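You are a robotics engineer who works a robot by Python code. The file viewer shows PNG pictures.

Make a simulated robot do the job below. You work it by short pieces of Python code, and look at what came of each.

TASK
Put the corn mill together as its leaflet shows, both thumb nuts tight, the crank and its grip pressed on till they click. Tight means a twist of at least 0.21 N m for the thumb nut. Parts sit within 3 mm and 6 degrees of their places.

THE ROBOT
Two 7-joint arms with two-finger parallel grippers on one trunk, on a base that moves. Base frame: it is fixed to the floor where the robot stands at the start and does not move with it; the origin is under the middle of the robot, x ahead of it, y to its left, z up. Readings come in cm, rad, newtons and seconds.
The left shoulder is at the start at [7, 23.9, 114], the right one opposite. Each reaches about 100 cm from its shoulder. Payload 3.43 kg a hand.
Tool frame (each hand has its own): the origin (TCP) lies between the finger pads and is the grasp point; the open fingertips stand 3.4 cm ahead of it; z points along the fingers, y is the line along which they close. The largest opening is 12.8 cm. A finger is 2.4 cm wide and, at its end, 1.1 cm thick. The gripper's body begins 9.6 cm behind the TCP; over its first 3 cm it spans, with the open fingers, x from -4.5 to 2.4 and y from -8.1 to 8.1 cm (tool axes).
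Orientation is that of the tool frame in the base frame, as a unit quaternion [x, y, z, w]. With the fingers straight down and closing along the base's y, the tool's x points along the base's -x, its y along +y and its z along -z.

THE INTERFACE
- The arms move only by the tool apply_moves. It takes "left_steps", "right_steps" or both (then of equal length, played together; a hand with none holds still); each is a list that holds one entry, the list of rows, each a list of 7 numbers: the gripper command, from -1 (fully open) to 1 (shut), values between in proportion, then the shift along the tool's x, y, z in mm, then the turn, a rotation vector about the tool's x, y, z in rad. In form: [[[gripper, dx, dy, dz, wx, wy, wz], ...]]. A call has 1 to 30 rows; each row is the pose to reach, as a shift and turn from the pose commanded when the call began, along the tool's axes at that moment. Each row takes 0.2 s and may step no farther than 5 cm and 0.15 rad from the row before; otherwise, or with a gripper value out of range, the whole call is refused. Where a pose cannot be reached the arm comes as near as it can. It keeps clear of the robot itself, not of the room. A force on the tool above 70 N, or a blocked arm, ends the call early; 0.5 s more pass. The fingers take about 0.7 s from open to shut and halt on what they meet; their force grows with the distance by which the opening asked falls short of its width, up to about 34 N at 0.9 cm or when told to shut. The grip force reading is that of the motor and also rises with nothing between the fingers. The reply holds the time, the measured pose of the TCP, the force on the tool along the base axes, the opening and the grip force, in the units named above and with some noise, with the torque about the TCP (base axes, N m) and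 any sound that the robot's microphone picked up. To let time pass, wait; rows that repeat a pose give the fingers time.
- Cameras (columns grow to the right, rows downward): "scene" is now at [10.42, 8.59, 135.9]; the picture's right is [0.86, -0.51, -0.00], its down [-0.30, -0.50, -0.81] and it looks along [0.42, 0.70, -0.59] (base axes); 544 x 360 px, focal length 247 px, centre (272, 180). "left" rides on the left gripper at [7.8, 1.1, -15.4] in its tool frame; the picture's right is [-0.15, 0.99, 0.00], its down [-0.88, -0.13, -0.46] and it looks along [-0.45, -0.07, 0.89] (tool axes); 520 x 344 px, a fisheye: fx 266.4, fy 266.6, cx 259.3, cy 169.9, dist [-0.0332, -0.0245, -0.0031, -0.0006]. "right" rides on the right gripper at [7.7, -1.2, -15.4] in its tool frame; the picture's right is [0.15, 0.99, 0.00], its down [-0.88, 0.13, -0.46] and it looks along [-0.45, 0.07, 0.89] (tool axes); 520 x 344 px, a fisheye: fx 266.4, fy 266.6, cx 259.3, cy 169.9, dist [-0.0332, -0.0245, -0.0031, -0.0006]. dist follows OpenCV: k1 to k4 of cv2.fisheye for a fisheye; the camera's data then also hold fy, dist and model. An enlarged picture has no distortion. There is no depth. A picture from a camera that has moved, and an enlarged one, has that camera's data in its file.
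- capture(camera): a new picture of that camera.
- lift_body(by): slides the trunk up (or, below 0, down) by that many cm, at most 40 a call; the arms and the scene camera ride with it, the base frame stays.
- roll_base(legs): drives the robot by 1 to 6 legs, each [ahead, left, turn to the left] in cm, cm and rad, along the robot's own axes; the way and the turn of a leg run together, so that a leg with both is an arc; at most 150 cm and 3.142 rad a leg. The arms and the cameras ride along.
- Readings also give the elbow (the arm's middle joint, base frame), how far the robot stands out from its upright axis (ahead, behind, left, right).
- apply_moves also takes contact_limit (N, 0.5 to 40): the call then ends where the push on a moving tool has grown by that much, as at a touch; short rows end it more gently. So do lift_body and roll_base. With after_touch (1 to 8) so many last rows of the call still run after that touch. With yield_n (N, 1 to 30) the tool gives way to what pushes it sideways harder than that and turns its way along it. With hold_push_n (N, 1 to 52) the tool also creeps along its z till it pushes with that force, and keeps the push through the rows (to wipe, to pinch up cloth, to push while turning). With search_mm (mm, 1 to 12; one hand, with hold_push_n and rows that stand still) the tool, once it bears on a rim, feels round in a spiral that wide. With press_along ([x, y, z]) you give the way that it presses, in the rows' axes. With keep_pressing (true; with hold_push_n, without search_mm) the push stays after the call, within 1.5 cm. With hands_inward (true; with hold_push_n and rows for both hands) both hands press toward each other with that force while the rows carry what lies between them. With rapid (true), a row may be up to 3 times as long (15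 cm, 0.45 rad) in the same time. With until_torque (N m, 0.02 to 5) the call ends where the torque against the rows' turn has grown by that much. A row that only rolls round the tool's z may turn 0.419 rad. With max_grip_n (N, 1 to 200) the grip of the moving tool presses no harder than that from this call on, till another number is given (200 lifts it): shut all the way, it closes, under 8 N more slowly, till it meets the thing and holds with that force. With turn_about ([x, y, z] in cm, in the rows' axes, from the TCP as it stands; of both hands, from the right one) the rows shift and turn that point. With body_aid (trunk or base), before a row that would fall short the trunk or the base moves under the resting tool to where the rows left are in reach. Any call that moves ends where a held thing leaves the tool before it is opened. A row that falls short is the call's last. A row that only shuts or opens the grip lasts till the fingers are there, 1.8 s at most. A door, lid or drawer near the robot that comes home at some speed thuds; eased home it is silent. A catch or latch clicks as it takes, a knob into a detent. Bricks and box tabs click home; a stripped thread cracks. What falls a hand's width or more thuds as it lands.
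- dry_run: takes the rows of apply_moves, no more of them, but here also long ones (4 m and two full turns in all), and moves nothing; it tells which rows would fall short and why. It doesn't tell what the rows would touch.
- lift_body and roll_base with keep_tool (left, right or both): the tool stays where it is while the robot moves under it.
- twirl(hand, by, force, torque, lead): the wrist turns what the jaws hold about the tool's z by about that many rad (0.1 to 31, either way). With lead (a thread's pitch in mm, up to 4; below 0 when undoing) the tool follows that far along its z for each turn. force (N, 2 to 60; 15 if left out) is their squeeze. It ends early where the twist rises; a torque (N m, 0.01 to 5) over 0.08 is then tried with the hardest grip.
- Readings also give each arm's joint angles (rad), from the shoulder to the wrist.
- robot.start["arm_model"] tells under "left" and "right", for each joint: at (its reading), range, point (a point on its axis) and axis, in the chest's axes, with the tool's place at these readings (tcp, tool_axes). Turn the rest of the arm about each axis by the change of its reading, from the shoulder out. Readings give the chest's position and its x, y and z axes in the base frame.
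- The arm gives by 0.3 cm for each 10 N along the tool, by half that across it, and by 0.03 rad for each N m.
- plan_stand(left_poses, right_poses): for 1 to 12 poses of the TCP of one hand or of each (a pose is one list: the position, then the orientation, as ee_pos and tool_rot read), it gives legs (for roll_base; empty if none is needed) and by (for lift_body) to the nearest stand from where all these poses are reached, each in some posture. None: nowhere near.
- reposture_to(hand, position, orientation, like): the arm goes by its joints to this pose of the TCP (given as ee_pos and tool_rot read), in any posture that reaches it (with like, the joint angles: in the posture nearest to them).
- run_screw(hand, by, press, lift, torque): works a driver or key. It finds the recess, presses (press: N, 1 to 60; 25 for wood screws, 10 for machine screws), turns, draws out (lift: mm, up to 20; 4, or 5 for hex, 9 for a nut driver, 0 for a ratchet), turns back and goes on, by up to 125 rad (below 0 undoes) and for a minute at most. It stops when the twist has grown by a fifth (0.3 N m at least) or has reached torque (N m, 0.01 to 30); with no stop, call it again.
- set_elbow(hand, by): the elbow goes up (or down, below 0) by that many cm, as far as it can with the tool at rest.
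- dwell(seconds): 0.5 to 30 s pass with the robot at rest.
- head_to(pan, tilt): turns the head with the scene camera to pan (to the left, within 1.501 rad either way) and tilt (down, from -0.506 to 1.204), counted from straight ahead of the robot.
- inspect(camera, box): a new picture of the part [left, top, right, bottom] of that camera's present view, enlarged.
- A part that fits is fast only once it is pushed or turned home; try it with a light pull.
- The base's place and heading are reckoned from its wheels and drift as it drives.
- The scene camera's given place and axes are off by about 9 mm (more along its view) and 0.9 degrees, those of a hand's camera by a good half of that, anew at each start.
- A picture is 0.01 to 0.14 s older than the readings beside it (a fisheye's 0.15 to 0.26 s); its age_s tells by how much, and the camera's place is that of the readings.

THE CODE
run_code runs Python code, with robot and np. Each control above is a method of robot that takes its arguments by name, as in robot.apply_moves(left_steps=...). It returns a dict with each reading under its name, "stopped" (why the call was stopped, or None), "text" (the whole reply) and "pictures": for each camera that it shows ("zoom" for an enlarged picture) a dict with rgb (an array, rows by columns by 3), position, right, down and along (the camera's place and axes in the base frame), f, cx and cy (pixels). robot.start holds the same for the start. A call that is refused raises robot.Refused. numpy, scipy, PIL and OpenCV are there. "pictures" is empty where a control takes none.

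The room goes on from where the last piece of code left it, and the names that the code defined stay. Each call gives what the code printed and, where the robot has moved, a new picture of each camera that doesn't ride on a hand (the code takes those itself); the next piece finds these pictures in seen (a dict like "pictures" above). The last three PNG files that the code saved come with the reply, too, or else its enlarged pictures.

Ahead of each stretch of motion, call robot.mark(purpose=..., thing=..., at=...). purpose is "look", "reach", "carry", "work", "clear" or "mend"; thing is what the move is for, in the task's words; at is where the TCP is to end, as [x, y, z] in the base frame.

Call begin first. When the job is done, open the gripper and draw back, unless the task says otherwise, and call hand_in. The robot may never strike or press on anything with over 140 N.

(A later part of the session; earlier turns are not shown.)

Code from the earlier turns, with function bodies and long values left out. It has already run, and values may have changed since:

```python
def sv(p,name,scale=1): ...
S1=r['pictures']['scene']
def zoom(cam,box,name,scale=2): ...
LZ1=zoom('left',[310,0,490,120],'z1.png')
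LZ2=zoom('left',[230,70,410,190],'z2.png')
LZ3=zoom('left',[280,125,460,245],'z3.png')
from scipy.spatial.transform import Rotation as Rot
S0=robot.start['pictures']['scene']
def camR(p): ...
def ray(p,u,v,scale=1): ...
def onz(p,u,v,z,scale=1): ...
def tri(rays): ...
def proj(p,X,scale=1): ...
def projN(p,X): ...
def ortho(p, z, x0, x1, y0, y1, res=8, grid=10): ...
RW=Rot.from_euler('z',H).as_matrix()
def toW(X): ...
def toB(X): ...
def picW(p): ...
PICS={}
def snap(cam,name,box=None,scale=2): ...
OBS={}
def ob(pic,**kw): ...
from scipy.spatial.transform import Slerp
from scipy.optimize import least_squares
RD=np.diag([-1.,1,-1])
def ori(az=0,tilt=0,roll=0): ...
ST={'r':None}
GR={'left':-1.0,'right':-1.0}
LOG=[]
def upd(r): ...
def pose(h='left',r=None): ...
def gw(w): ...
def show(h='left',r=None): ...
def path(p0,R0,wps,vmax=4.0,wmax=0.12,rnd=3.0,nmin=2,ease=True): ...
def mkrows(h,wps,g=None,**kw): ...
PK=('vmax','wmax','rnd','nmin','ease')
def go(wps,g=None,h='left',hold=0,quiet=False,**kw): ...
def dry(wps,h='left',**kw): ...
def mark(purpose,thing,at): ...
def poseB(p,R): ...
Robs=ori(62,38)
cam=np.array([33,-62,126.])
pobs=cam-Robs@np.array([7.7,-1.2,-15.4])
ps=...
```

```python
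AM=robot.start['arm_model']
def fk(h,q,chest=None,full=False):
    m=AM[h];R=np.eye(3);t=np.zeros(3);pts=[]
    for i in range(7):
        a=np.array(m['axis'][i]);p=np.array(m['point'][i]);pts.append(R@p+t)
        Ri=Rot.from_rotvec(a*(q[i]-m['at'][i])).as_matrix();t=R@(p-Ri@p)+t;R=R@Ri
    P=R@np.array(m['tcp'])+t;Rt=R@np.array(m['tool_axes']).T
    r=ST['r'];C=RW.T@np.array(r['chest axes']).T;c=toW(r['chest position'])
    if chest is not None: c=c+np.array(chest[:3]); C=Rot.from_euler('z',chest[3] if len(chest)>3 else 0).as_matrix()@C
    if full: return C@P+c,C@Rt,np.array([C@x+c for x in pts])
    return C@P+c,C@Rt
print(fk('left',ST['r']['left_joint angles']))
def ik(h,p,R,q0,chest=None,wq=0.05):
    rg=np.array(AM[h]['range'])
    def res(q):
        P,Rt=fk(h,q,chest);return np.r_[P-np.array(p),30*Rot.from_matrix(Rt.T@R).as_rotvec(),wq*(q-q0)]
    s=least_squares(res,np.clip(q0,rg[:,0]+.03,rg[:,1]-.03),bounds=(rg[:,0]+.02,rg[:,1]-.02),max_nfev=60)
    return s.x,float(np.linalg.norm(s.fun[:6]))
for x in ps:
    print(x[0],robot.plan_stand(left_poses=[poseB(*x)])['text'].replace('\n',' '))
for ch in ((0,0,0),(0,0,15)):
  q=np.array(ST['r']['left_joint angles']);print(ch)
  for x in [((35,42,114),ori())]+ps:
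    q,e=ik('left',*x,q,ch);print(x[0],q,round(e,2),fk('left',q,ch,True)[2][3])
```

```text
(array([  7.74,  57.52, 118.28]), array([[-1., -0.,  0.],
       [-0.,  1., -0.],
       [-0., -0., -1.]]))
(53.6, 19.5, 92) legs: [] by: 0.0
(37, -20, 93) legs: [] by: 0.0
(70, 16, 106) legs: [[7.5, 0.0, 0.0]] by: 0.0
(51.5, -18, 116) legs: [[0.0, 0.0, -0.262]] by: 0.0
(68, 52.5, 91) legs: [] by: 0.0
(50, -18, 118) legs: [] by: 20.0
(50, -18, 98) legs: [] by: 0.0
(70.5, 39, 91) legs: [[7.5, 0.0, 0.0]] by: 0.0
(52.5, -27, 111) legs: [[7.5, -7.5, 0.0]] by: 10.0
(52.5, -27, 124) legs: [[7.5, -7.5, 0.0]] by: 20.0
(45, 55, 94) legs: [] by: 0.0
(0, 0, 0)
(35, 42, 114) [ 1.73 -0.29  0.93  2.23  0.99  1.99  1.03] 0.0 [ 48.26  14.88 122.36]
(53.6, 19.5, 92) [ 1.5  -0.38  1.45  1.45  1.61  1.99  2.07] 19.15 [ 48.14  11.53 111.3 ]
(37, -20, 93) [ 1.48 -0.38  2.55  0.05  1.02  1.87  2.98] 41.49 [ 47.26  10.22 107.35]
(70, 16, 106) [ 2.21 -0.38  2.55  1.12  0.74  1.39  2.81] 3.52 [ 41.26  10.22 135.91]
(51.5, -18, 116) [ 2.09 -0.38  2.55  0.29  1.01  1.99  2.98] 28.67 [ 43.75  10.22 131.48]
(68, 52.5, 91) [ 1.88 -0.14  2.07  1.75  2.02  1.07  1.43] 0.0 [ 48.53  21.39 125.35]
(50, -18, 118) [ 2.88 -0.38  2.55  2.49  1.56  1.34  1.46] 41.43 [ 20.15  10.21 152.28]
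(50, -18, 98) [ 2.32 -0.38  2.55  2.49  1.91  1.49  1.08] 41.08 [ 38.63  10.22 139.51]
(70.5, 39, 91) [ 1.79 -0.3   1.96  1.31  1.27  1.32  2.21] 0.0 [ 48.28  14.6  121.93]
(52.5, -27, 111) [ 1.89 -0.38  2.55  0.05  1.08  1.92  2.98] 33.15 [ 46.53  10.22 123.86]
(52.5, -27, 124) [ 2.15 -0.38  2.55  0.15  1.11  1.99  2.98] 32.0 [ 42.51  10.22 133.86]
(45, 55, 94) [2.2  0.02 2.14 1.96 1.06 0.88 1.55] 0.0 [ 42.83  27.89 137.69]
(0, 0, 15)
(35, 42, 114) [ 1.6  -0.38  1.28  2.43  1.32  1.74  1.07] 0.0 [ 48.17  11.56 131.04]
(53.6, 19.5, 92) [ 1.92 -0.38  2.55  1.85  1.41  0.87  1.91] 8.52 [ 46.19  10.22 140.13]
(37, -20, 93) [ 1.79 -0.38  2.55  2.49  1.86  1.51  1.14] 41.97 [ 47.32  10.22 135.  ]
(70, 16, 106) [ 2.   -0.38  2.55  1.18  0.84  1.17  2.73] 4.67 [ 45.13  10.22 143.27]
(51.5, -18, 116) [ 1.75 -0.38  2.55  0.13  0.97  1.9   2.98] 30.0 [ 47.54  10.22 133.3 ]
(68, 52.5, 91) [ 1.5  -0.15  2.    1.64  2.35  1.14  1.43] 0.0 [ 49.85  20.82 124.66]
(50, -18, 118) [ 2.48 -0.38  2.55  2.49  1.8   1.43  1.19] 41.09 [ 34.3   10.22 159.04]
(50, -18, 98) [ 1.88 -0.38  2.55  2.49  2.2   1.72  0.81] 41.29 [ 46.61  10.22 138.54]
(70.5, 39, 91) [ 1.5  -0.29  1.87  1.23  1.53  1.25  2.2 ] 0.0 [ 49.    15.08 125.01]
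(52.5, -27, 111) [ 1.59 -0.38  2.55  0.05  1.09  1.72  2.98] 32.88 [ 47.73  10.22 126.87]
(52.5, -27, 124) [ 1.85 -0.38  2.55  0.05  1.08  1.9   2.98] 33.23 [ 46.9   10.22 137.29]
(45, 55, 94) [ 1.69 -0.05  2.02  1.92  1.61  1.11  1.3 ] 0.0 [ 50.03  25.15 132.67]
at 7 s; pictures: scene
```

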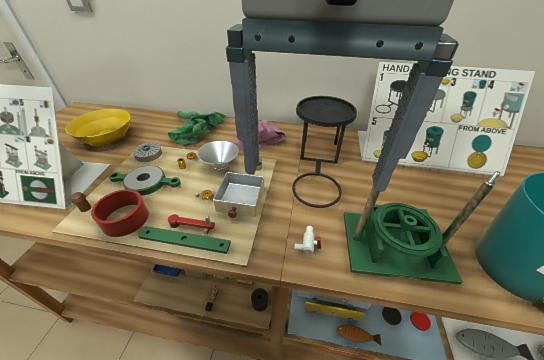

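```python
def _rot(a,t):
    c,s=np.cos(t),np.sin(t);x,y,z=a;C=1-c
    return np.array([[c+x*x*C,x*y*C-z*s,x*z*C+y*s],[y*x*C+z*s,c+y*y*C,y*z*C-x*s],[z*x*C-y*s,z*y*C+x*s,c+z*z*C]])
AMn={h:{k:np.array(v,float) for k,v in AM[h].items()} for h in AM}
for h in AMn: AMn[h]['axis']/=np.linalg.norm(AMn[h]['axis'],axis=1)[:,None]
def fkc(h,q):
    m=AMn[h];R=np.eye(3);t=np.zeros(3);pts=np.zeros((7,3));ax=np.zeros((7,3))
    for i in range(7):
        p=m['point'][i];pts[i]=R@p+t;ax[i]=R@m['axis'][i]
        R=R@_rot(m['axis'][i],q[i]-m['at'][i]);t=pts[i]-R@p
    return R@m['tcp']+t,R@m['tool_axes'].T,pts,ax
def chestW(ch=None):
    r=ST['r'];C=RW.T@np.array(r['chest axes']).T;c=toW(r['chest position'])
    if ch is not None: c=c+np.array(ch[:3]);C=_rot((0,0,1),ch[3])@C
    return c,C
def ik(h,p,R,q0,ch=None,n=80,null=0.15):
    c,C=chestW(ch);p=C.T@(np.array(p)-c);R=C.T@R;rg=AMn[h]['range'];q=np.array(q0,float)
    for it in range(n):
        P,Rt,pts,ax=fkc(h,q)
        e=np.r_[(p-P)/30,Rot.from_matrix(R@Rt.T).as_rotvec()]
        J=np.vstack([np.cross(ax,P-pts).T/30,ax.T])
        Jp=J.T@np.linalg.inv(J@J.T+1e-3*np.eye(6))
        gr=np.exp(-(q-rg[:,0])*3)-np.exp(-(rg[:,1]-q)*3)
        dq=Jp@e+(np.eye(7)-Jp@J)@gr*(null*5 if it<n-8 else 0)
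        dq*=min(1,0.25/max(abs(dq).max(),1e-9));q=np.clip(q+dq,rg[:,0],rg[:,1])
    return q,float(np.linalg.norm(e)*30),float(min((q-rg[:,0]).min(),(rg[:,1]-q).min())),C@pts[3]+c
qm=np.array([2.0,0.4,-1.3,1.6,-0.9,1.5,-1.3])
import time;t0=time.time()
for ch in ((0,0,12,0),(3,-2,15,-0.45),(3,-2,22,-0.45),(3,0,15,-0.65)):
  print(ch)
  for x in ps:
    q,e,m,el=ik('left',*x,qm,ch);print('  ',x[0],q,round(e,2),round(m,2),el)
print(time.time()-t0)
```

```text
(0, 0, 12, 0)
   (53.6, 19.5, 92) [ 1.52  0.72 -1.79  1.99 -1.72  1.36 -1.85] 0.0 0.52 [ 41.57  50.16 123.27]
   (37, -20, 93) [ 1.51 -0.24 -1.78  1.76 -1.66  1.39 -1.03] 0.0 0.17 [ 48.05  11.34 122.9 ]
   (70, 16, 106) [ 1.75  0.45 -1.79  1.38 -1.38  1.47 -2.24] 0.0 0.54 [ 46.64  40.28 132.46]
   (51.5, -18, 116) [ 1.98 -0.14 -1.71  1.41 -1.14  1.45 -1.65] 0.0 0.26 [ 45.93  15.26 142.13]
   (68, 52.5, 91) [ 1.23  1.21 -1.53  1.68 -2.18  0.83 -2.32] 0.0 0.68 [ 24.47  63.34 119.8 ]
   (50, -18, 118) [ 2.15 -0.21 -1.75  1.77 -1.61  1.46 -1.07] 0.0 0.19 [ 41.98  12.22 147.99]
   (50, -18, 98) [ 1.69 -0.27 -1.9   1.79 -2.04  1.55 -0.9 ] 0.0 0.13 [ 47.56  10.08 129.67]
   (70.5, 39, 91) [ 1.46  0.77 -1.7   1.26 -1.58  1.35 -2.64] 0.0 0.36 [ 40.1   51.86 121.93]
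   (52.5, -27, 111) [ 1.85 -0.37 -1.69  1.08 -1.24  1.5  -1.71] 0.0 0.03 [ 44.63   5.86 135.98]
   (52.5, -27, 124) [ 2.08 -0.4  -1.68  0.9  -1.01  1.63 -1.85] 0.5 0.0 [ 40.77   4.74 144.11]
   (45, 55, 94) [ 1.1   1.48 -1.3   1.94 -1.68  1.41 -2.68] 0.0 0.32 [ 13.88  66.83 123.5 ]
(3, -2, 15, -0.45)
   (53.6, 19.5, 92) [ 0.94  1.42 -1.35  2.36 -1.92  1.36 -1.73] 0.0 0.16 [ 45.54  51.31 123.8 ]
   (37, -20, 93) [ 1.49  0.19 -1.87  2.16 -1.81  1.36 -0.58] 0.0 0.36 [ 60.32   3.19 124.5 ]
   (70, 16, 106) [ 1.67  1.23 -1.68  1.91 -1.54  1.55 -2.01] 0.0 0.46 [ 52.63  45.01 130.29]
   (51.5, -18, 116) [ 1.97  0.43 -1.77  1.97 -1.24  1.41 -1.22] 0.0 0.55 [ 60.06  14.43 143.97]
   (68, 52.5, 91) [ 1.08  1.87 -1.81  1.85 -2.42  0.43 -1.94] 0.0 0.44 [ 30.33  58.69 132.69]
   (50, -18, 118) [ 2.19  0.16 -1.92  2.21 -1.57  1.52 -0.65] 0.0 0.3 [ 53.5    5.35 152.92]
   (50, -18, 98) [ 1.74  0.09 -2.11  2.19 -2.01  1.6  -0.42] 0.0 0.33 [ 58.67  -0.51 134.55]
   (70.5, 39, 91) [ 0.79  1.53 -1.15  1.66 -1.64  1.22 -2.56] 0.0 0.45 [ 42.43  53.7  126.42]
   (52.5, -27, 111) [ 1.85  0.24 -1.79  1.72 -1.32  1.39 -1.26] 0.0 0.62 [ 59.8    5.59 139.91]
   (52.5, -27, 124) [ 2.08  0.22 -1.77  1.61 -1.08  1.48 -1.37] 0.0 0.52 [ 56.39   6.57 148.96]
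   (45, 55, 94) [ 0.79  2.15 -1.68  2.02 -1.49  0.7  -2.88] 0.0 0.13 [ 22.96  57.6  143.11]
(3, -2, 22, -0.45)
   (53.6, 19.5, 92) [ 0.79  1.35 -1.37  2.26 -2.07  1.25 -1.72] 0.0 0.25 [ 46.14  50.21 127.64]
   (37, -20, 93) [ 1.32  0.2  -1.89  2.07 -1.97  1.38 -0.63] 0.0 0.44 [ 59.25   4.27 124.31]
   (70, 16, 106) [ 1.48  1.22 -1.62  1.9  -1.65  1.45 -2.01] 0.0 0.56 [ 52.8   44.78 134.01]
   (51.5, -18, 116) [ 1.84  0.43 -1.79  2.   -1.4   1.37 -1.16] 0.0 0.51 [ 61.61  13.69 145.69]
   (68, 52.5, 91) [ 1.38  1.77 -2.2   1.74 -2.67  0.38 -1.72] 0.0 0.19 [ 32.7   58.2  135.16]
   (50, -18, 118) [ 2.05  0.12 -1.99  2.24 -1.72  1.53 -0.53] 0.0 0.28 [ 55.75   2.5  154.5 ]
   (50, -18, 98) [ 1.57  0.09 -2.15  2.11 -2.17  1.64 -0.43] 0.0 0.37 [ 59.07  -0.42 133.92]
   (70.5, 39, 91) [ 0.76  1.45 -1.25  1.57 -1.67  1.08 -2.56] 0.0 0.44 [ 43.95  52.42 130.68]
   (52.5, -27, 111) [ 1.72  0.23 -1.8   1.74 -1.46  1.36 -1.22] 0.0 0.64 [ 60.8    5.09 141.31]
   (52.5, -27, 124) [ 1.96  0.23 -1.78  1.69 -1.2   1.43 -1.3 ] 0.0 0.58 [ 58.45   6.08 151.32]
   (45, 55, 94) [ 0.44  1.99 -1.63  1.95 -1.51  0.38 -2.79] 0.0 0.22 [ 31.9   56.38 148.75]
(3, 0, 15, -0.65)
   (53.6, 19.5, 92) [ 0.49  1.68 -1.08  2.45 -1.98  1.13 -1.6 ] 0.0 0.07 [ 49.73  49.35 131.02]
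   (37, -20, 93) [ 1.48  0.35 -1.87  2.24 -1.85  1.36 -0.45] 0.0 0.27 [ 63.1    0.06 124.36]
   (70, 16, 106) [ 1.32  1.5  -1.28  2.02 -1.57  1.61 -1.97] 0.0 0.4 [ 53.9   45.71 128.25]
   (51.5, -18, 116) [ 1.98  0.63 -1.78  2.08 -1.26  1.45 -1.1 ] 0.0 0.44 [ 63.87  13.32 142.78]
   (68, 52.5, 91) [ 1.33  2.14 -2.06  1.88 -2.41  0.42 -2.03] 0.0 0.42 [ 29.72  57.9  132.27]
   (50, -18, 118) [ 2.22  0.31 -1.98  2.29 -1.53  1.57 -0.54] 0.0 0.22 [ 56.55   2.94 152.94]
   (50, -18, 98) [ 1.75  0.23 -2.15  2.27 -1.99  1.63 -0.3 ] 0.0 0.24 [ 61.06  -4.02 134.8 ]
   (70.5, 39, 91) [ 0.58  1.81 -1.24  1.75 -1.46  0.9  -2.55] 0.0 0.45 [ 46.61  51.07 135.28]
   (52.5, -27, 111) [ 1.86  0.45 -1.8   1.84 -1.35  1.4  -1.14] 0.0 0.6 [ 63.45   4.62 139.47]
   (52.5, -27, 124) [ 2.09  0.42 -1.79  1.73 -1.1   1.5  -1.25] 0.0 0.5 [ 60.33   5.89 148.36]
   (45, 55, 94) [ 0.9   2.34 -1.95  2.04 -1.45  0.6  -2.96] 0.0 0.04 [ 25.3   55.29 145.08]
0.7122759819030762
at 7 s; pictures: none, as the robot has not moved
```

```python
def of(az=0,tilt=0): return ori(az,tilt,180)
ps=[((53.6,19.5,92),of()),((37,-20,93),of(6)),((70,16,106),of()),((70,16,116),of()),((51.5,-18,116),of()),((68,52.5,91),of(6,20)),((50.5,-18,118),of(6,20)),((50.5,-18,100),of(6,20)),((70.5,39,91),of()),((52.5,-27,111),of(30)),((52.5,-27,124),of(6)),((45,55,94),of(6)),((43,28,91),of(0)),((45,45,94),of(6,20))]
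qm=np.array([1.6,0.6,-1.6,1.8,-1.5,1.4,1.5])
for ch in ((3,-2,12,-0.25),(3,-4,12,-0.15),(3,-8,12,0),(3,-4,18,-0.15),(3,-2,18,-0.3)):
  o=[ik('left',*x,qm,ch) for x in ps];print(ch,[round(a[2],2) for a in o],max(a[1] for a in o))
ch=(3,-5,15,-0.15)
for x in ps: print(x[0],*ik('left',*x,qm,ch))
qr=np.array(ST['r']['right_joint angles'])
for cam in ((22,-48,120),(25,-52,122),(20,-45,116),(28,-55,122)):
  d=np.array([51.5,-18,104])-cam;az=np.degrees(np.arctan2(d[1],d[0]))-4;tl=np.degrees(np.arctan2(np.hypot(*d[:2]),-d[2]))-27+4
  Ro=ori(az,tl);po=np.array(cam)-Ro@np.array([7.7,-1.2,-15.4]);print(cam,round(az),round(tl),po,*ik('right',po,Ro,qr,ch))
for n,uv in dict(tip=(531,329),barL=(513,182),barR=(548,182),housL=(497,146),housR=(578,150),ringL=(482,62),ring2L=(487,95),camlow=(420,82),camR=(443,66),camL=(401,57)).items():
    o,d=ray(S1,*uv,2);X=o+d*(57.14-o[1])/d[1];print(n,'x %.1f z %.1f'%(7.85-X[0],118.37-X[2]))
```

```text
(3, -2, 12, -0.25) [0.24, 0.41, 0.51, 0.41, 0.59, 0.81, 0.51, 0.47, 0.64, 0.39, 0.37, 0.47, 0.0, 0.07] 1.0909568598382826
(3, -4, 12, -0.15) [0.31, 0.36, 0.53, 0.43, 0.53, 0.9, 0.46, 0.42, 0.64, 0.32, 0.31, 0.54, 0.04, 0.13] 5.438645830522694e-14
(3, -8, 12, 0) [0.42, 0.31, 0.54, 0.46, 0.45, 0.94, 0.41, 0.36, 0.65, 0.24, 0.23, 0.68, 0.16, 0.26] 5.3977852996513483e-14
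(3, -4, 18, -0.15) [0.37, 0.37, 0.58, 0.49, 0.52, 0.96, 0.44, 0.42, 0.73, 0.32, 0.32, 0.59, 0.12, 0.19] 5.538910402593438e-14
(3, -2, 18, -0.3) [0.27, 0.47, 0.55, 0.45, 0.64, 0.85, 0.49, 0.5, 0.75, 0.45, 0.44, 0.51, 0.04, 0.13] 5.061472357609656e-14
(53.6, 19.5, 92) [ 1.33  1.07 -1.67  2.18 -1.85  1.38  1.3 ] 2.880229696755988e-14 0.3353253598782744 [ 41.64  50.29 122.83]
(37, -20, 93) [ 1.45 -0.02 -1.82  2.04 -1.8   1.41  2.34] 4.250961736882929e-14 0.38270745878100193 [ 55.     7.96 122.74]
(70, 16, 106) [ 1.73  0.82 -1.79  1.68 -1.47  1.46  0.99] 2.794424150916712e-14 0.5502830433748425 [ 49.03  42.3  133.12]
(70, 16, 116) [ 1.94  0.8  -1.84  1.64 -1.32  1.55  0.96] 4.18329560540928e-14 0.4586518166304745 [ 48.05  41.72 139.54]
(51.5, -18, 116) [ 1.97  0.15 -1.75  1.79 -1.21  1.38  1.72] 1.4069510820794754e-14 0.5481984787041727 [ 53.45  15.33 144.98]
(68, 52.5, 91) [ 0.88  1.4  -1.19  1.57 -1.85  0.96  0.49] 6.276277158509673e-14 0.9476463438938081 [ 28.41  58.19 123.4 ]
(50.5, -18, 118) [ 2.1   0.07 -1.78  1.97 -1.44  1.4   2.1 ] 2.703035624277357e-14 0.47196195469923763 [ 50.68  12.45 150.01]
(50.5, -18, 100) [ 1.69  0.04 -1.88  2.   -1.87  1.47  2.27] 3.27584930815069e-14 0.43957495379835704 [ 55.78  10.35 132.84]
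(70.5, 39, 91) [ 1.31  1.11 -1.58  1.44 -1.66  1.32  0.49] 8.551634571332699e-14 0.6868228657755182 [ 40.28  51.49 123.22]
(52.5, -27, 111) [ 1.86 -0.06 -1.77  1.54 -1.27  1.37  2.21] 2.403760074824065e-14 0.3394207023819447 [ 53.37   6.3  140.4 ]
(52.5, -27, 124) [ 2.08 -0.07 -1.73  1.43 -1.04  1.47  1.68] 2.1561871580059612e-14 0.3359772416297868 [ 49.78   6.67 149.18]
(45, 55, 94) [ 0.51  1.83 -1.08  1.93 -1.54  0.97  0.41] 4.1061967729771295e-14 0.5860666053602281 [ 17.52  60.28 136.6 ]
(43, 28, 91) [ 0.92  1.38 -1.38  2.43 -1.99  1.37  1.23] 2.1895843034062705e-14 0.08676400934673412 [ 29.14  57.8  122.57]
(45, 45, 94) [ 0.78  1.85 -1.42  2.33 -2.24  0.8   1.08] 3.074698454716864e-14 0.1805492553569672 [ 14.46  60.66 135.26]
(22, -48, 120) 41 46 [ 33.52 -36.21 114.89] [ 1.23  1.82 -1.17  2.51 -1.55  0.71 -3.  ] 14.301107310754288 0.0 [ -6.37 -69.95 132.61]
(25, -52, 122) 48 44 [ 34.98 -39.09 116.37] [ 1.88  1.74 -1.66  2.51 -1.31  0.95 -3.  ] 11.0859196500248 0.0 [ -3.28 -70.95 127.45]
(20, -45, 116) 37 51 [ 32.78 -34.02 112.25] [ 0.64  2.01 -0.97  2.51 -2.29  0.33 -2.48] 22.758137022940065 0.0 [ -7.27 -67.45 142.55]
(28, -55, 122) 54 45 [ 36.71 -41.17 116.46] [ 1.99  1.71 -1.79  2.46 -1.19  1.   -3.  ] 15.128442993399602 0.0 [ -1.89 -71.25 127.19]
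tip x -0.1 z 6.6
barL x 1.2 z -8.5
barR x -2.0 z -8.5
housL x 2.5 z -11.6
housR x -4.6 z -11.2
ringL x 3.4 z -17.9
ring2L x 3.1 z -15.5
camlow x 8.5 z -16.5
camR x 6.5 z -17.6
camL x 9.8 z -18.3
at 7 s; pictures: none, as the robot has not moved
```

```python
ch=(1.5,-9,18,0)
o=[ik('left',*x,qm,ch) for x in ps];print(ch,[round(a[2],2) for a in o],max(a[1] for a in o))
for n in ('a0','a1','a2','a3','a4','a5','a6','a7','b1','b2'): PICS[n]['stand']=1
for n in ('LZ1','LZ2','LZ3'): PICS[n]['stand']=0
mark('reach','corn mill parts',(9.6,48.7,136.2))
upd(robot.lift_body(by=18));upd(robot.roll_base(legs=[[1.5,-9,0]]));show();print(ST['r']['robot x, y, heading'],chestW())
cam=np.array((27,-61,123.))
d=np.array([51.5,-18,103])-cam;az=np.degrees(np.arctan2(d[1],d[0]))+4;tl=np.degrees(np.arctan2(np.hypot(*d[:2]),-d[2]))+27-8
Robs=of(az,tl);pobs=cam-Robs@np.array([7.7,-1.2,-15.4]);print(az,tl,pobs,*ik('right',pobs,Robs,[1.2,1.2,-1.3,2,-1,0.5,0]))
dry([((36,-32,130),ori(-40,0)@Rot.from_euler('x',-25,degrees=True).as_matrix()),(pobs,Robs)],'right',wmax=0.14)
dry([(pobs,Robs)],'right',wmax=0.14)
```

```text
(1.5, -9, 18, 0) [0.53, 0.36, 0.59, 0.5, 0.47, 1.05, 0.42, 0.4, 0.72, 0.26, 0.26, 0.78, 0.28, 0.37] 5.3391610251441425e-14
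left t 11.9 p [  9.58  48.76 136.2 ] az/tilt/side -0.03 -0.15 -0.31 F [ 0.62 -0.16  0.4 ] T [-0.05 -0.    0.01] w 12.8 gf 0.0 
   q [2.22, 0.351, 0.852, 2.136, 0.826, 1.58, 0.426] elb [ 38.94  32.33 157.79] chest z 131.99 stopped None []
[20.3, 6.19, 0.925] (array([  2.13,  -8.43, 131.99]), array([[ 1., -0.,  0.],
       [ 0.,  1.,  0.],
       [-0., -0.,  1.]]))
64.32691788792218 86.99523950843886 [ 34.57 -48.02 114.5 ] [ 1.08  1.91 -1.79  2.14  0.21  0.97 -2.35] 2.2453006969158545e-14 0.36966004333693103 [ -1.59 -73.92 136.92]
22 rows: right hand would fall short: row 7, 8, 9, 10, 11, 12 (row 7: joint 4 at its end (1 is at the shoulder); short by 0.6 cm and 0.017 rad; another posture of the arm reaches the last pose; with body_aid the robot looks for a place from which the rows are in reach)
19 rows: every row is in reach
at 12 s; pictures: scene
```

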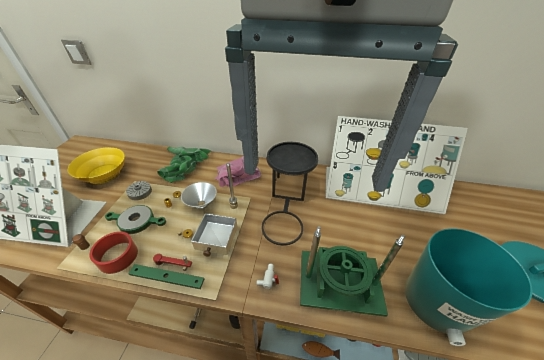

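```python
snap('scene','c0',None,0);snap('scene','c1',[280,222,420,320]);snap('scene','c2',[150,155,290,262]);snap('scene','c3',[55,175,225,305])
snap('right','c4',None,0)
PICS['S0']=picW(S0)
for z in (104,107,110):
    print(z,[onz(PICS['c0'],u,v,z)[:2] for u,v in ((426,250),(500,313),(533,288),(460,229))],[onz(PICS['S0'],u,v,z)[:2] for u,v in ((443,157),(515,193),(541,180))])
r=dry([(pobs+[0,0,3],Robs)],'right',wmax=0.14);print(r.keys())
```

```text
104 [array([ 54.22, -34.42]), array([ 42.61, -44.5 ]), array([ 49.22, -53.25]), array([ 62.22, -44.09])] [array([ 55.6, -36.7]), array([ 41.95, -44.81]), array([ 47.4 , -53.57])]
107 [array([ 51.9, -32.7]), array([ 41.  , -42.17]), array([ 47.2 , -50.38]), array([ 59.41, -41.78])] [array([ 50.15, -33.2 ]), array([ 37.78, -40.54]), array([ 42.72, -48.49])]
110 [array([ 49.58, -30.98]), array([ 39.39, -39.83]), array([ 45.19, -47.51]), array([ 56.6 , -39.47])] [array([ 44.7, -29.7]), array([ 33.61, -36.28]), array([ 38.03, -43.4 ])]
19 rows: every row is in reach
dict_keys(['stopped', 'text', 'every row is in reach', 'pictures'])
at 12 s; pictures: scene, c1.png, c2.png, c3.png
```

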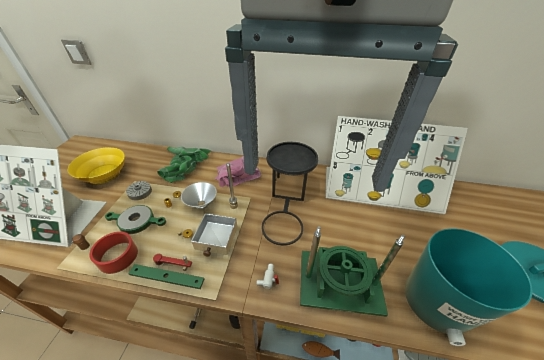

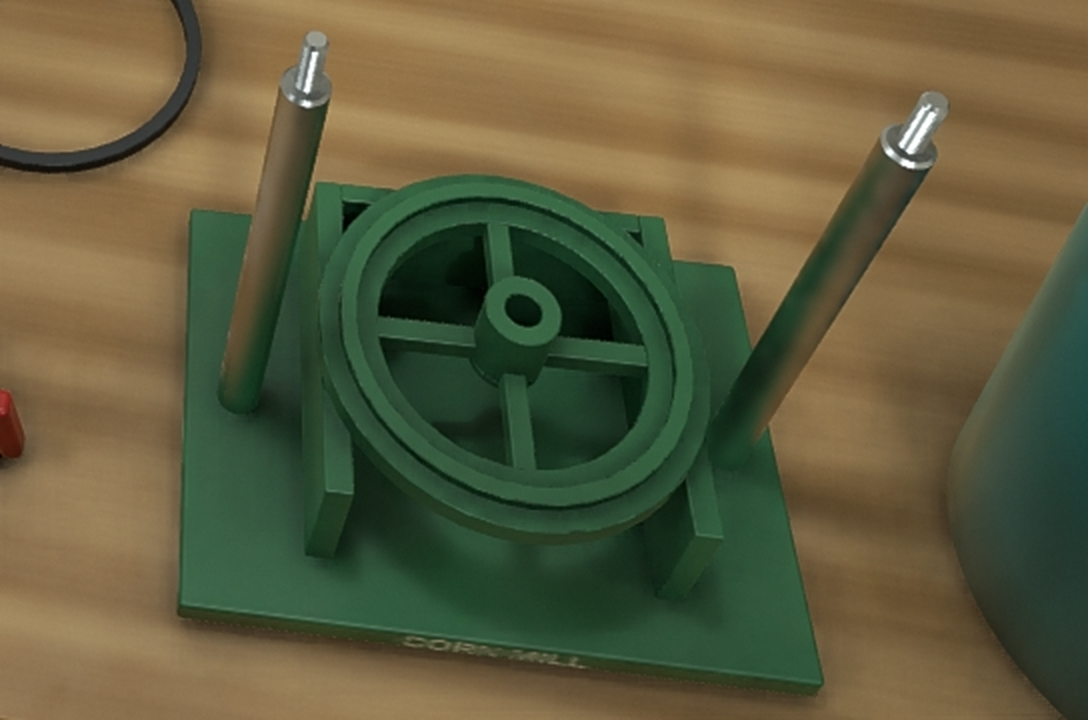

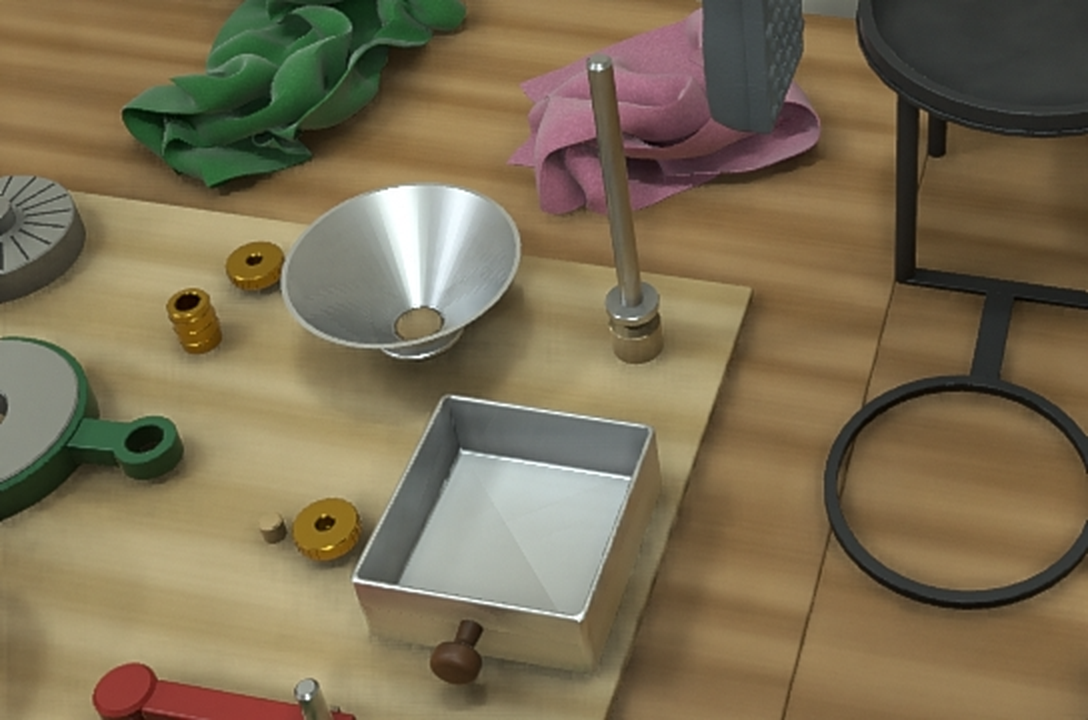

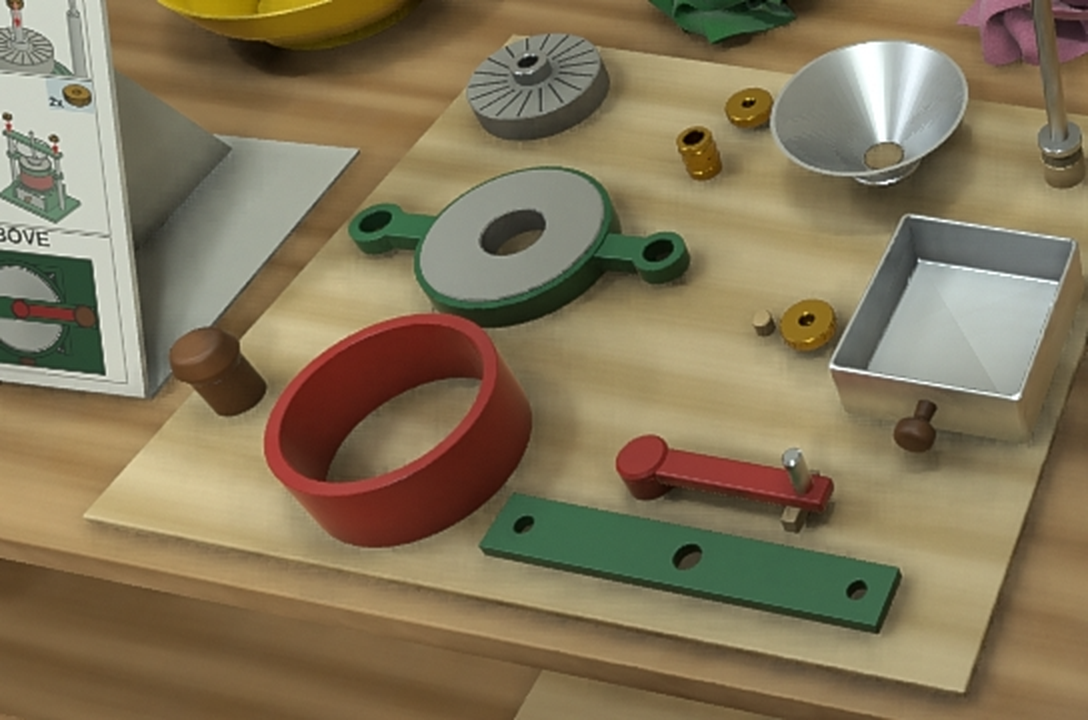

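```python
pobs2=pobs+[0,0,1]
mark('clear','corn mill',pobs2)
go([(pobs2,Robs)],h='right',wmax=0.14)
p=(53,44,117);R=of(0,15)
q,e,m,el=ik('left',p,R,qm);print(q,e,m,el)
mark('reach','drawer',p)
pb=poseB(p,R)
upd(robot.reposture_to(hand='left',position=pb[:3],orientation=pb[3:],like=[float(x) for x in q]));show()
_snap=snap
def snap(cam,name,box=None,scale=2):
    q=_snap(cam,name,box,scale)
    if cam!='scene': q['tool']=pose(cam)
    return q
snap('left','d0');snap('right','d1');
```

```text
right t 17.0 p [ 34.55 -48.25 115.57] az/tilt/side -120.65 -86.98 -4.97 F [-0.24  0.32 -0.4 ] T [ 0.01 -0.    0.  ] w 12.8 gf 0.1 
   q [1.829, 2.073, -2.166, 2.161, -0.215, 0.967, -1.812] elb [ -8.53 -71.49 125.23] chest z 131.97 stopped None ["right joints allow a turn about the tool's z of: [6.283, -1.92]"]
[ 1.52  1.46 -1.3   1.96 -1.62  1.55  0.5 ] 1.704753733942374e-14 0.45981237438708145 [ 16.59  57.19 132.65]
left t 29.7 p [ 52.95  43.98 117.01] az/tilt/side 179.96 -14.90 -0.01 F [-0.04 -0.78  0.5 ] T [ 0.01 -0.03  0.05] w 12.8 gf 0.2 
   q [1.405, 1.459, -1.171, 1.972, -1.623, 1.566, 0.504] elb [ 16.89  57.68 132.36] chest z 132.2 stopped None []
at 30 s; pictures: scene, d0.png, d1.png
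```

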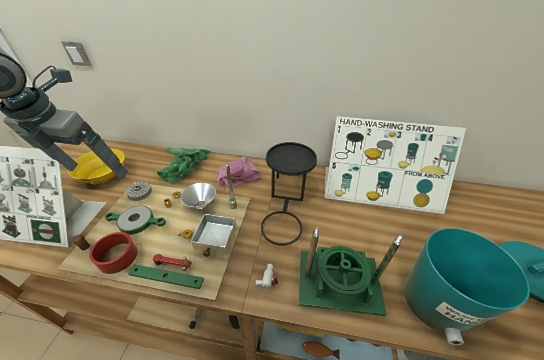

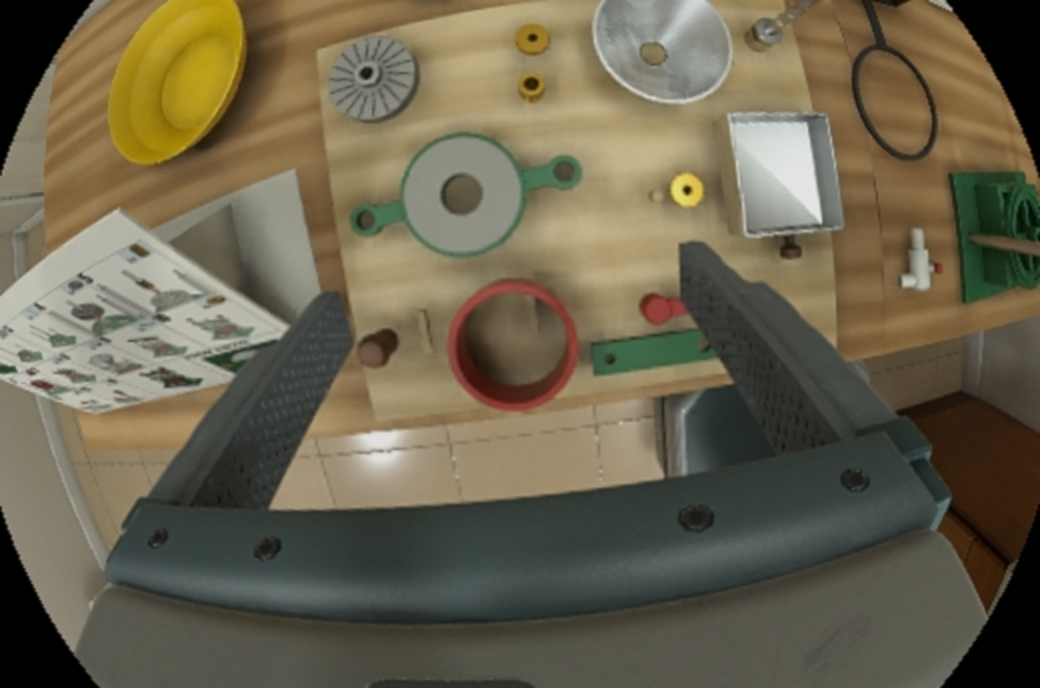

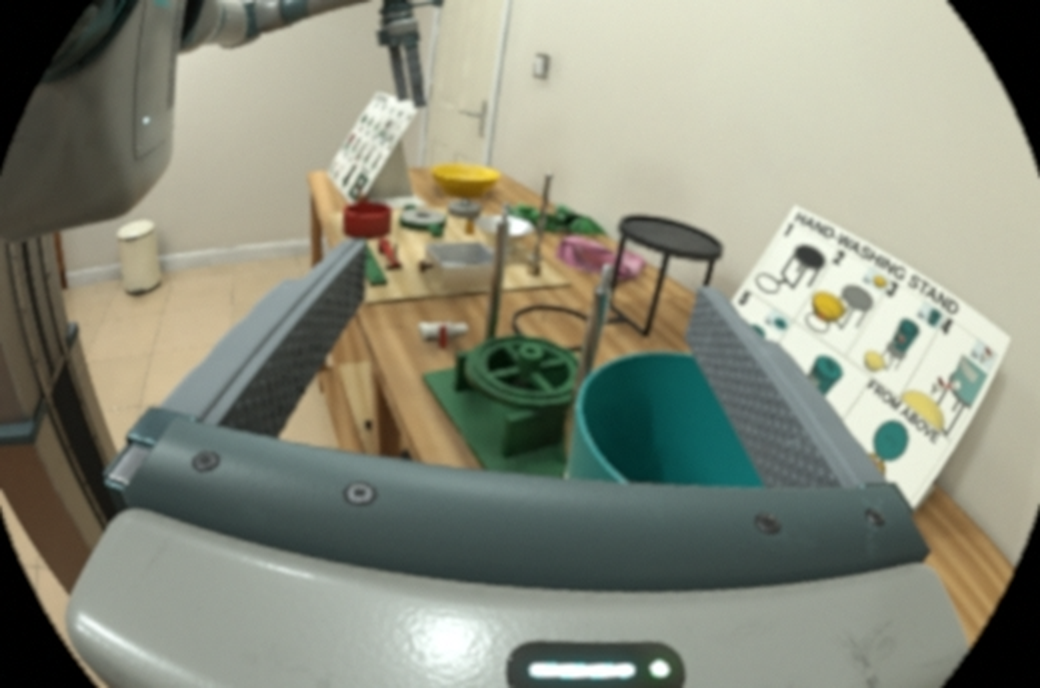

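```python
def show(h='left',r=None):
    r=r or ST['r'];p,R=pose(h,r)
    e=Rot.from_matrix(R@of().T).as_euler('ZYX',degrees=True)
    known=('time_s','left_','right_','trunk travel','robot x','stands out','chest','head pan')
    extra=[l for l in r['text'].split('\n') if not l.startswith(known)]
    print('t',r['time_s'],'p',p,'az/tilt/side %.2f %.2f %.2f'%(e[0],-e[1],e[2]),'F',RW.T@np.array(r[h+'_contact_force']),'T',np.round(RW.T@np.array(r[h+'_torque']),3),'w',r[h+'_gripper_width'],'gf',r[h+'_gripper_force'],'\n   q',r[h+'_joint angles'],'stopped',r['stopped'],extra)
snap('left','d2',[165,10,300,135]);snap('left','d3',[295,10,425,135]);snap('left','d4',[150,100,370,215]);
snap('scene','d5',[0,60,150,190],0)
snap('right','d6',[205,90,325,240],0)
```

```text
at 30 s; pictures: d2.png, d3.png, d4.png
```

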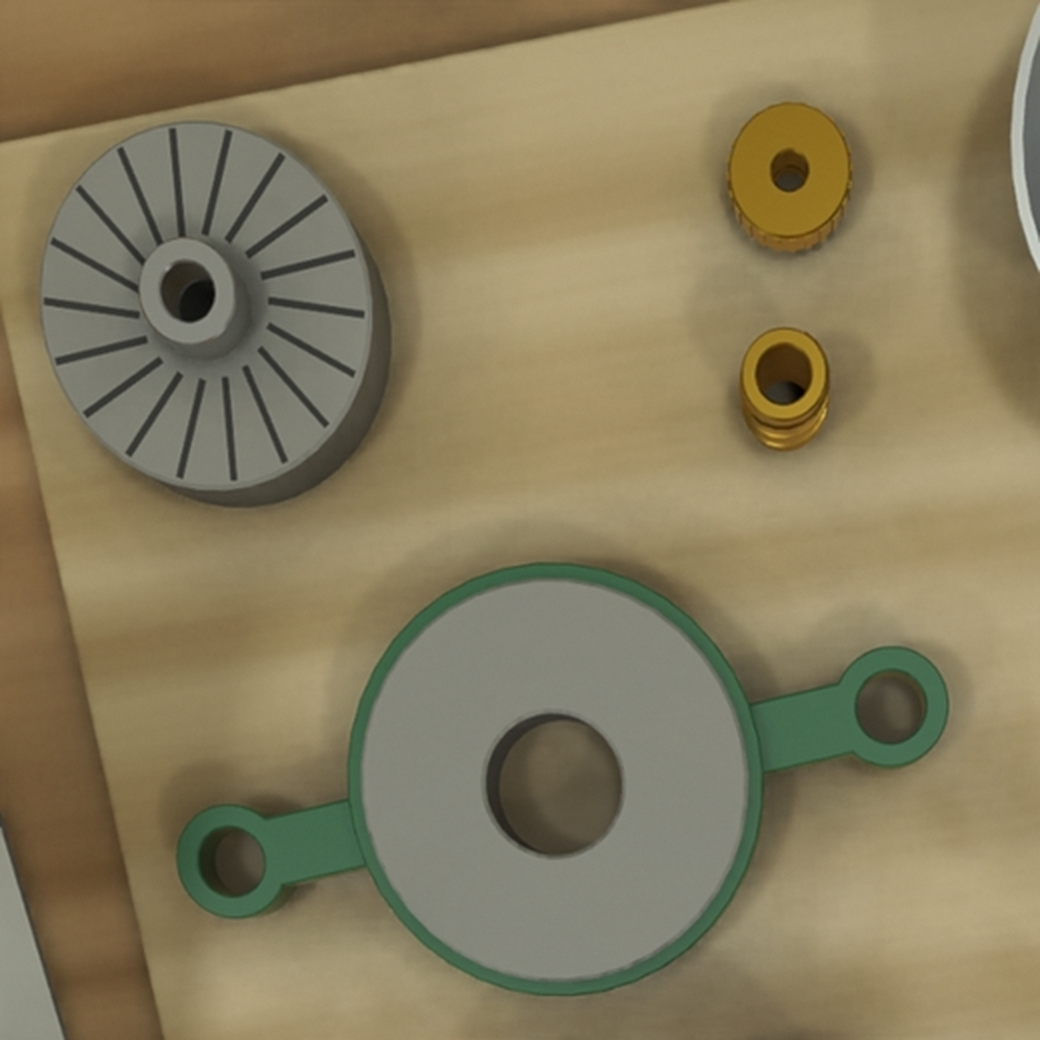

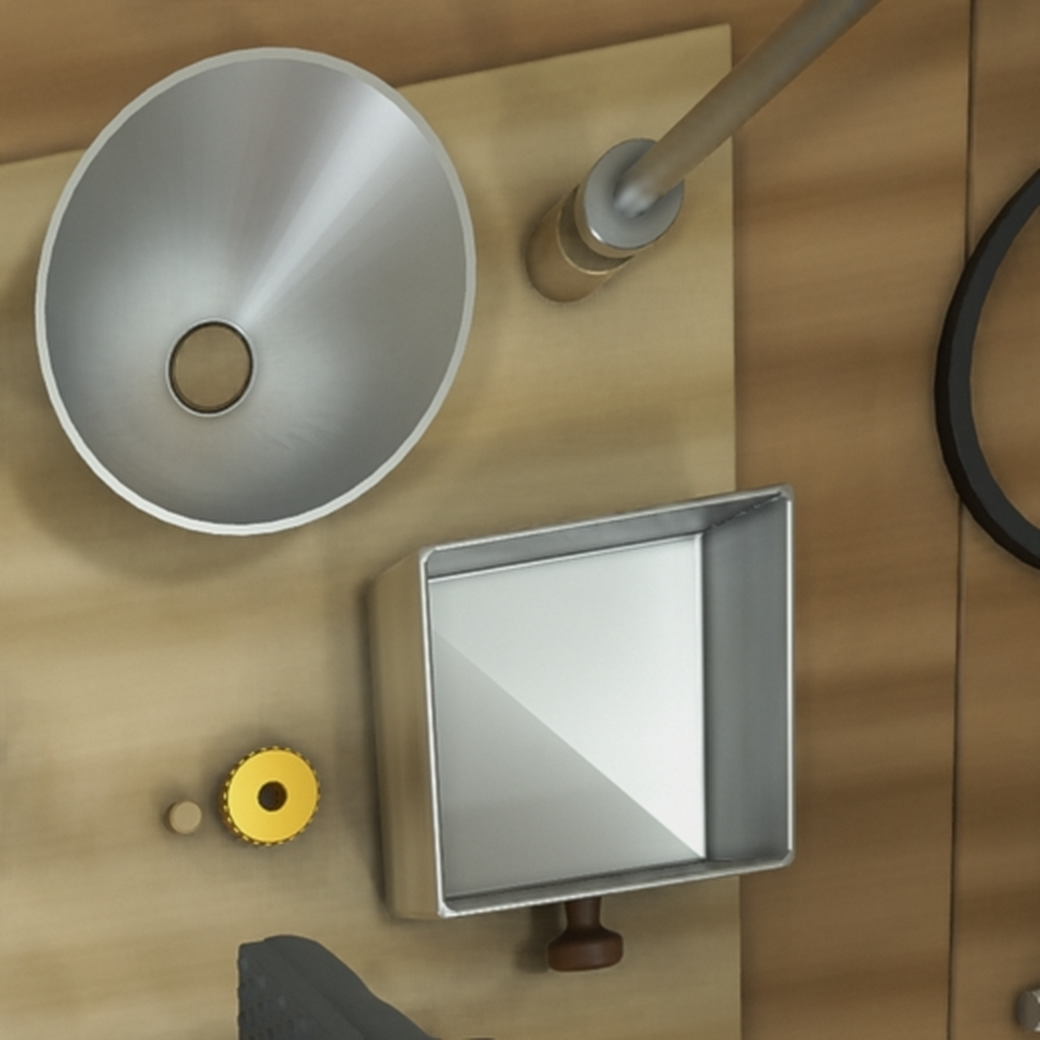

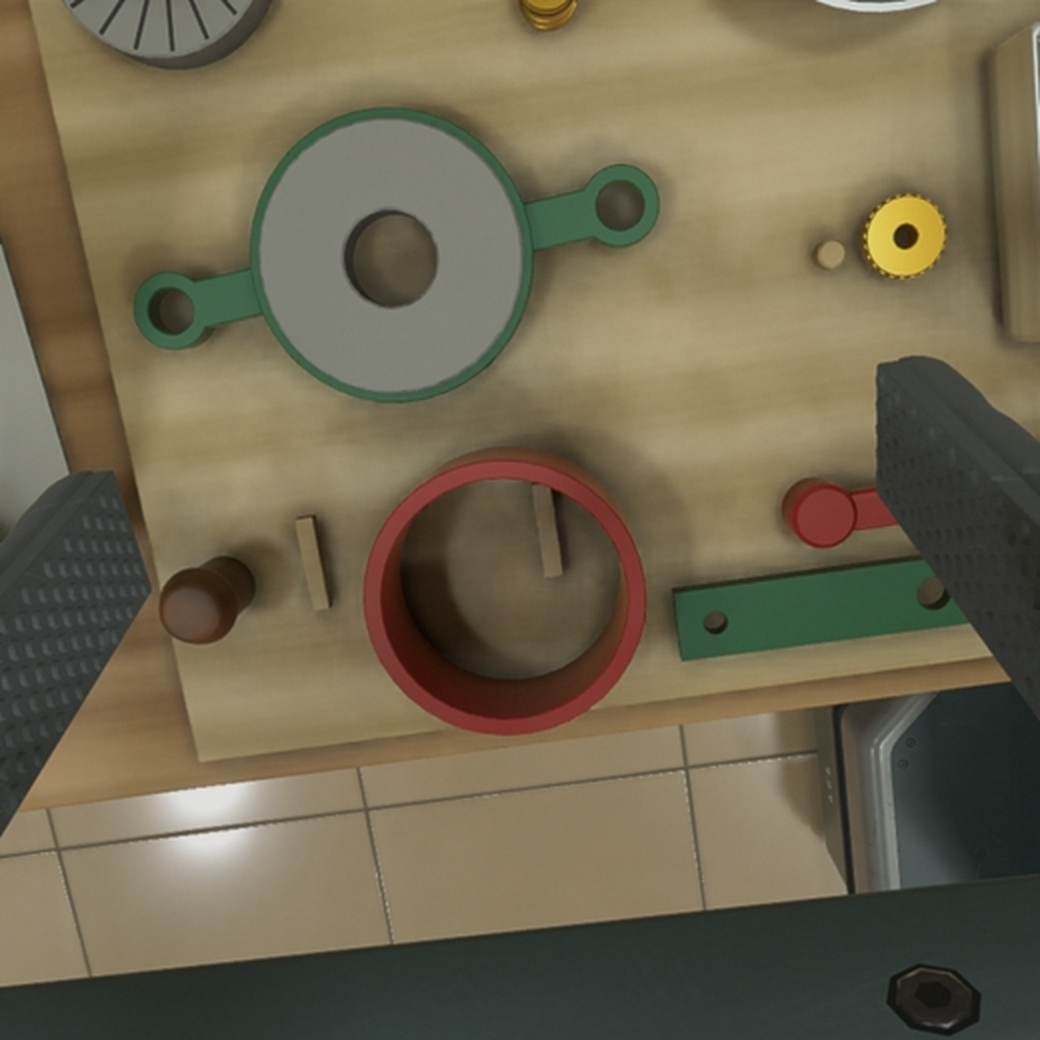

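```python
mark('reach','drawer',(53.8,19.5,105))
go([((53.8,19.5,105),of(0,0))])
snap('left','e0');snap('left','e1',[185,45,335,170]);snap('left','e2',[150,105,370,250]);
```

```text
t 32.7 p [ 53.99  19.44 104.97] az/tilt/side 0.22 0.31 0.10 F [-0.94  0.42 -0.6 ] T [-0.04 -0.    0.05] w 12.8 gf 0.0 
   q [1.36, 0.951, -1.388, 2.079, -1.681, 1.637, 1.115] stopped None ["left joints allow a turn about the tool's z of: [4.014, -1.92]"]
at 33 s; pictures: scene, e0.png, e1.png, e2.png
```

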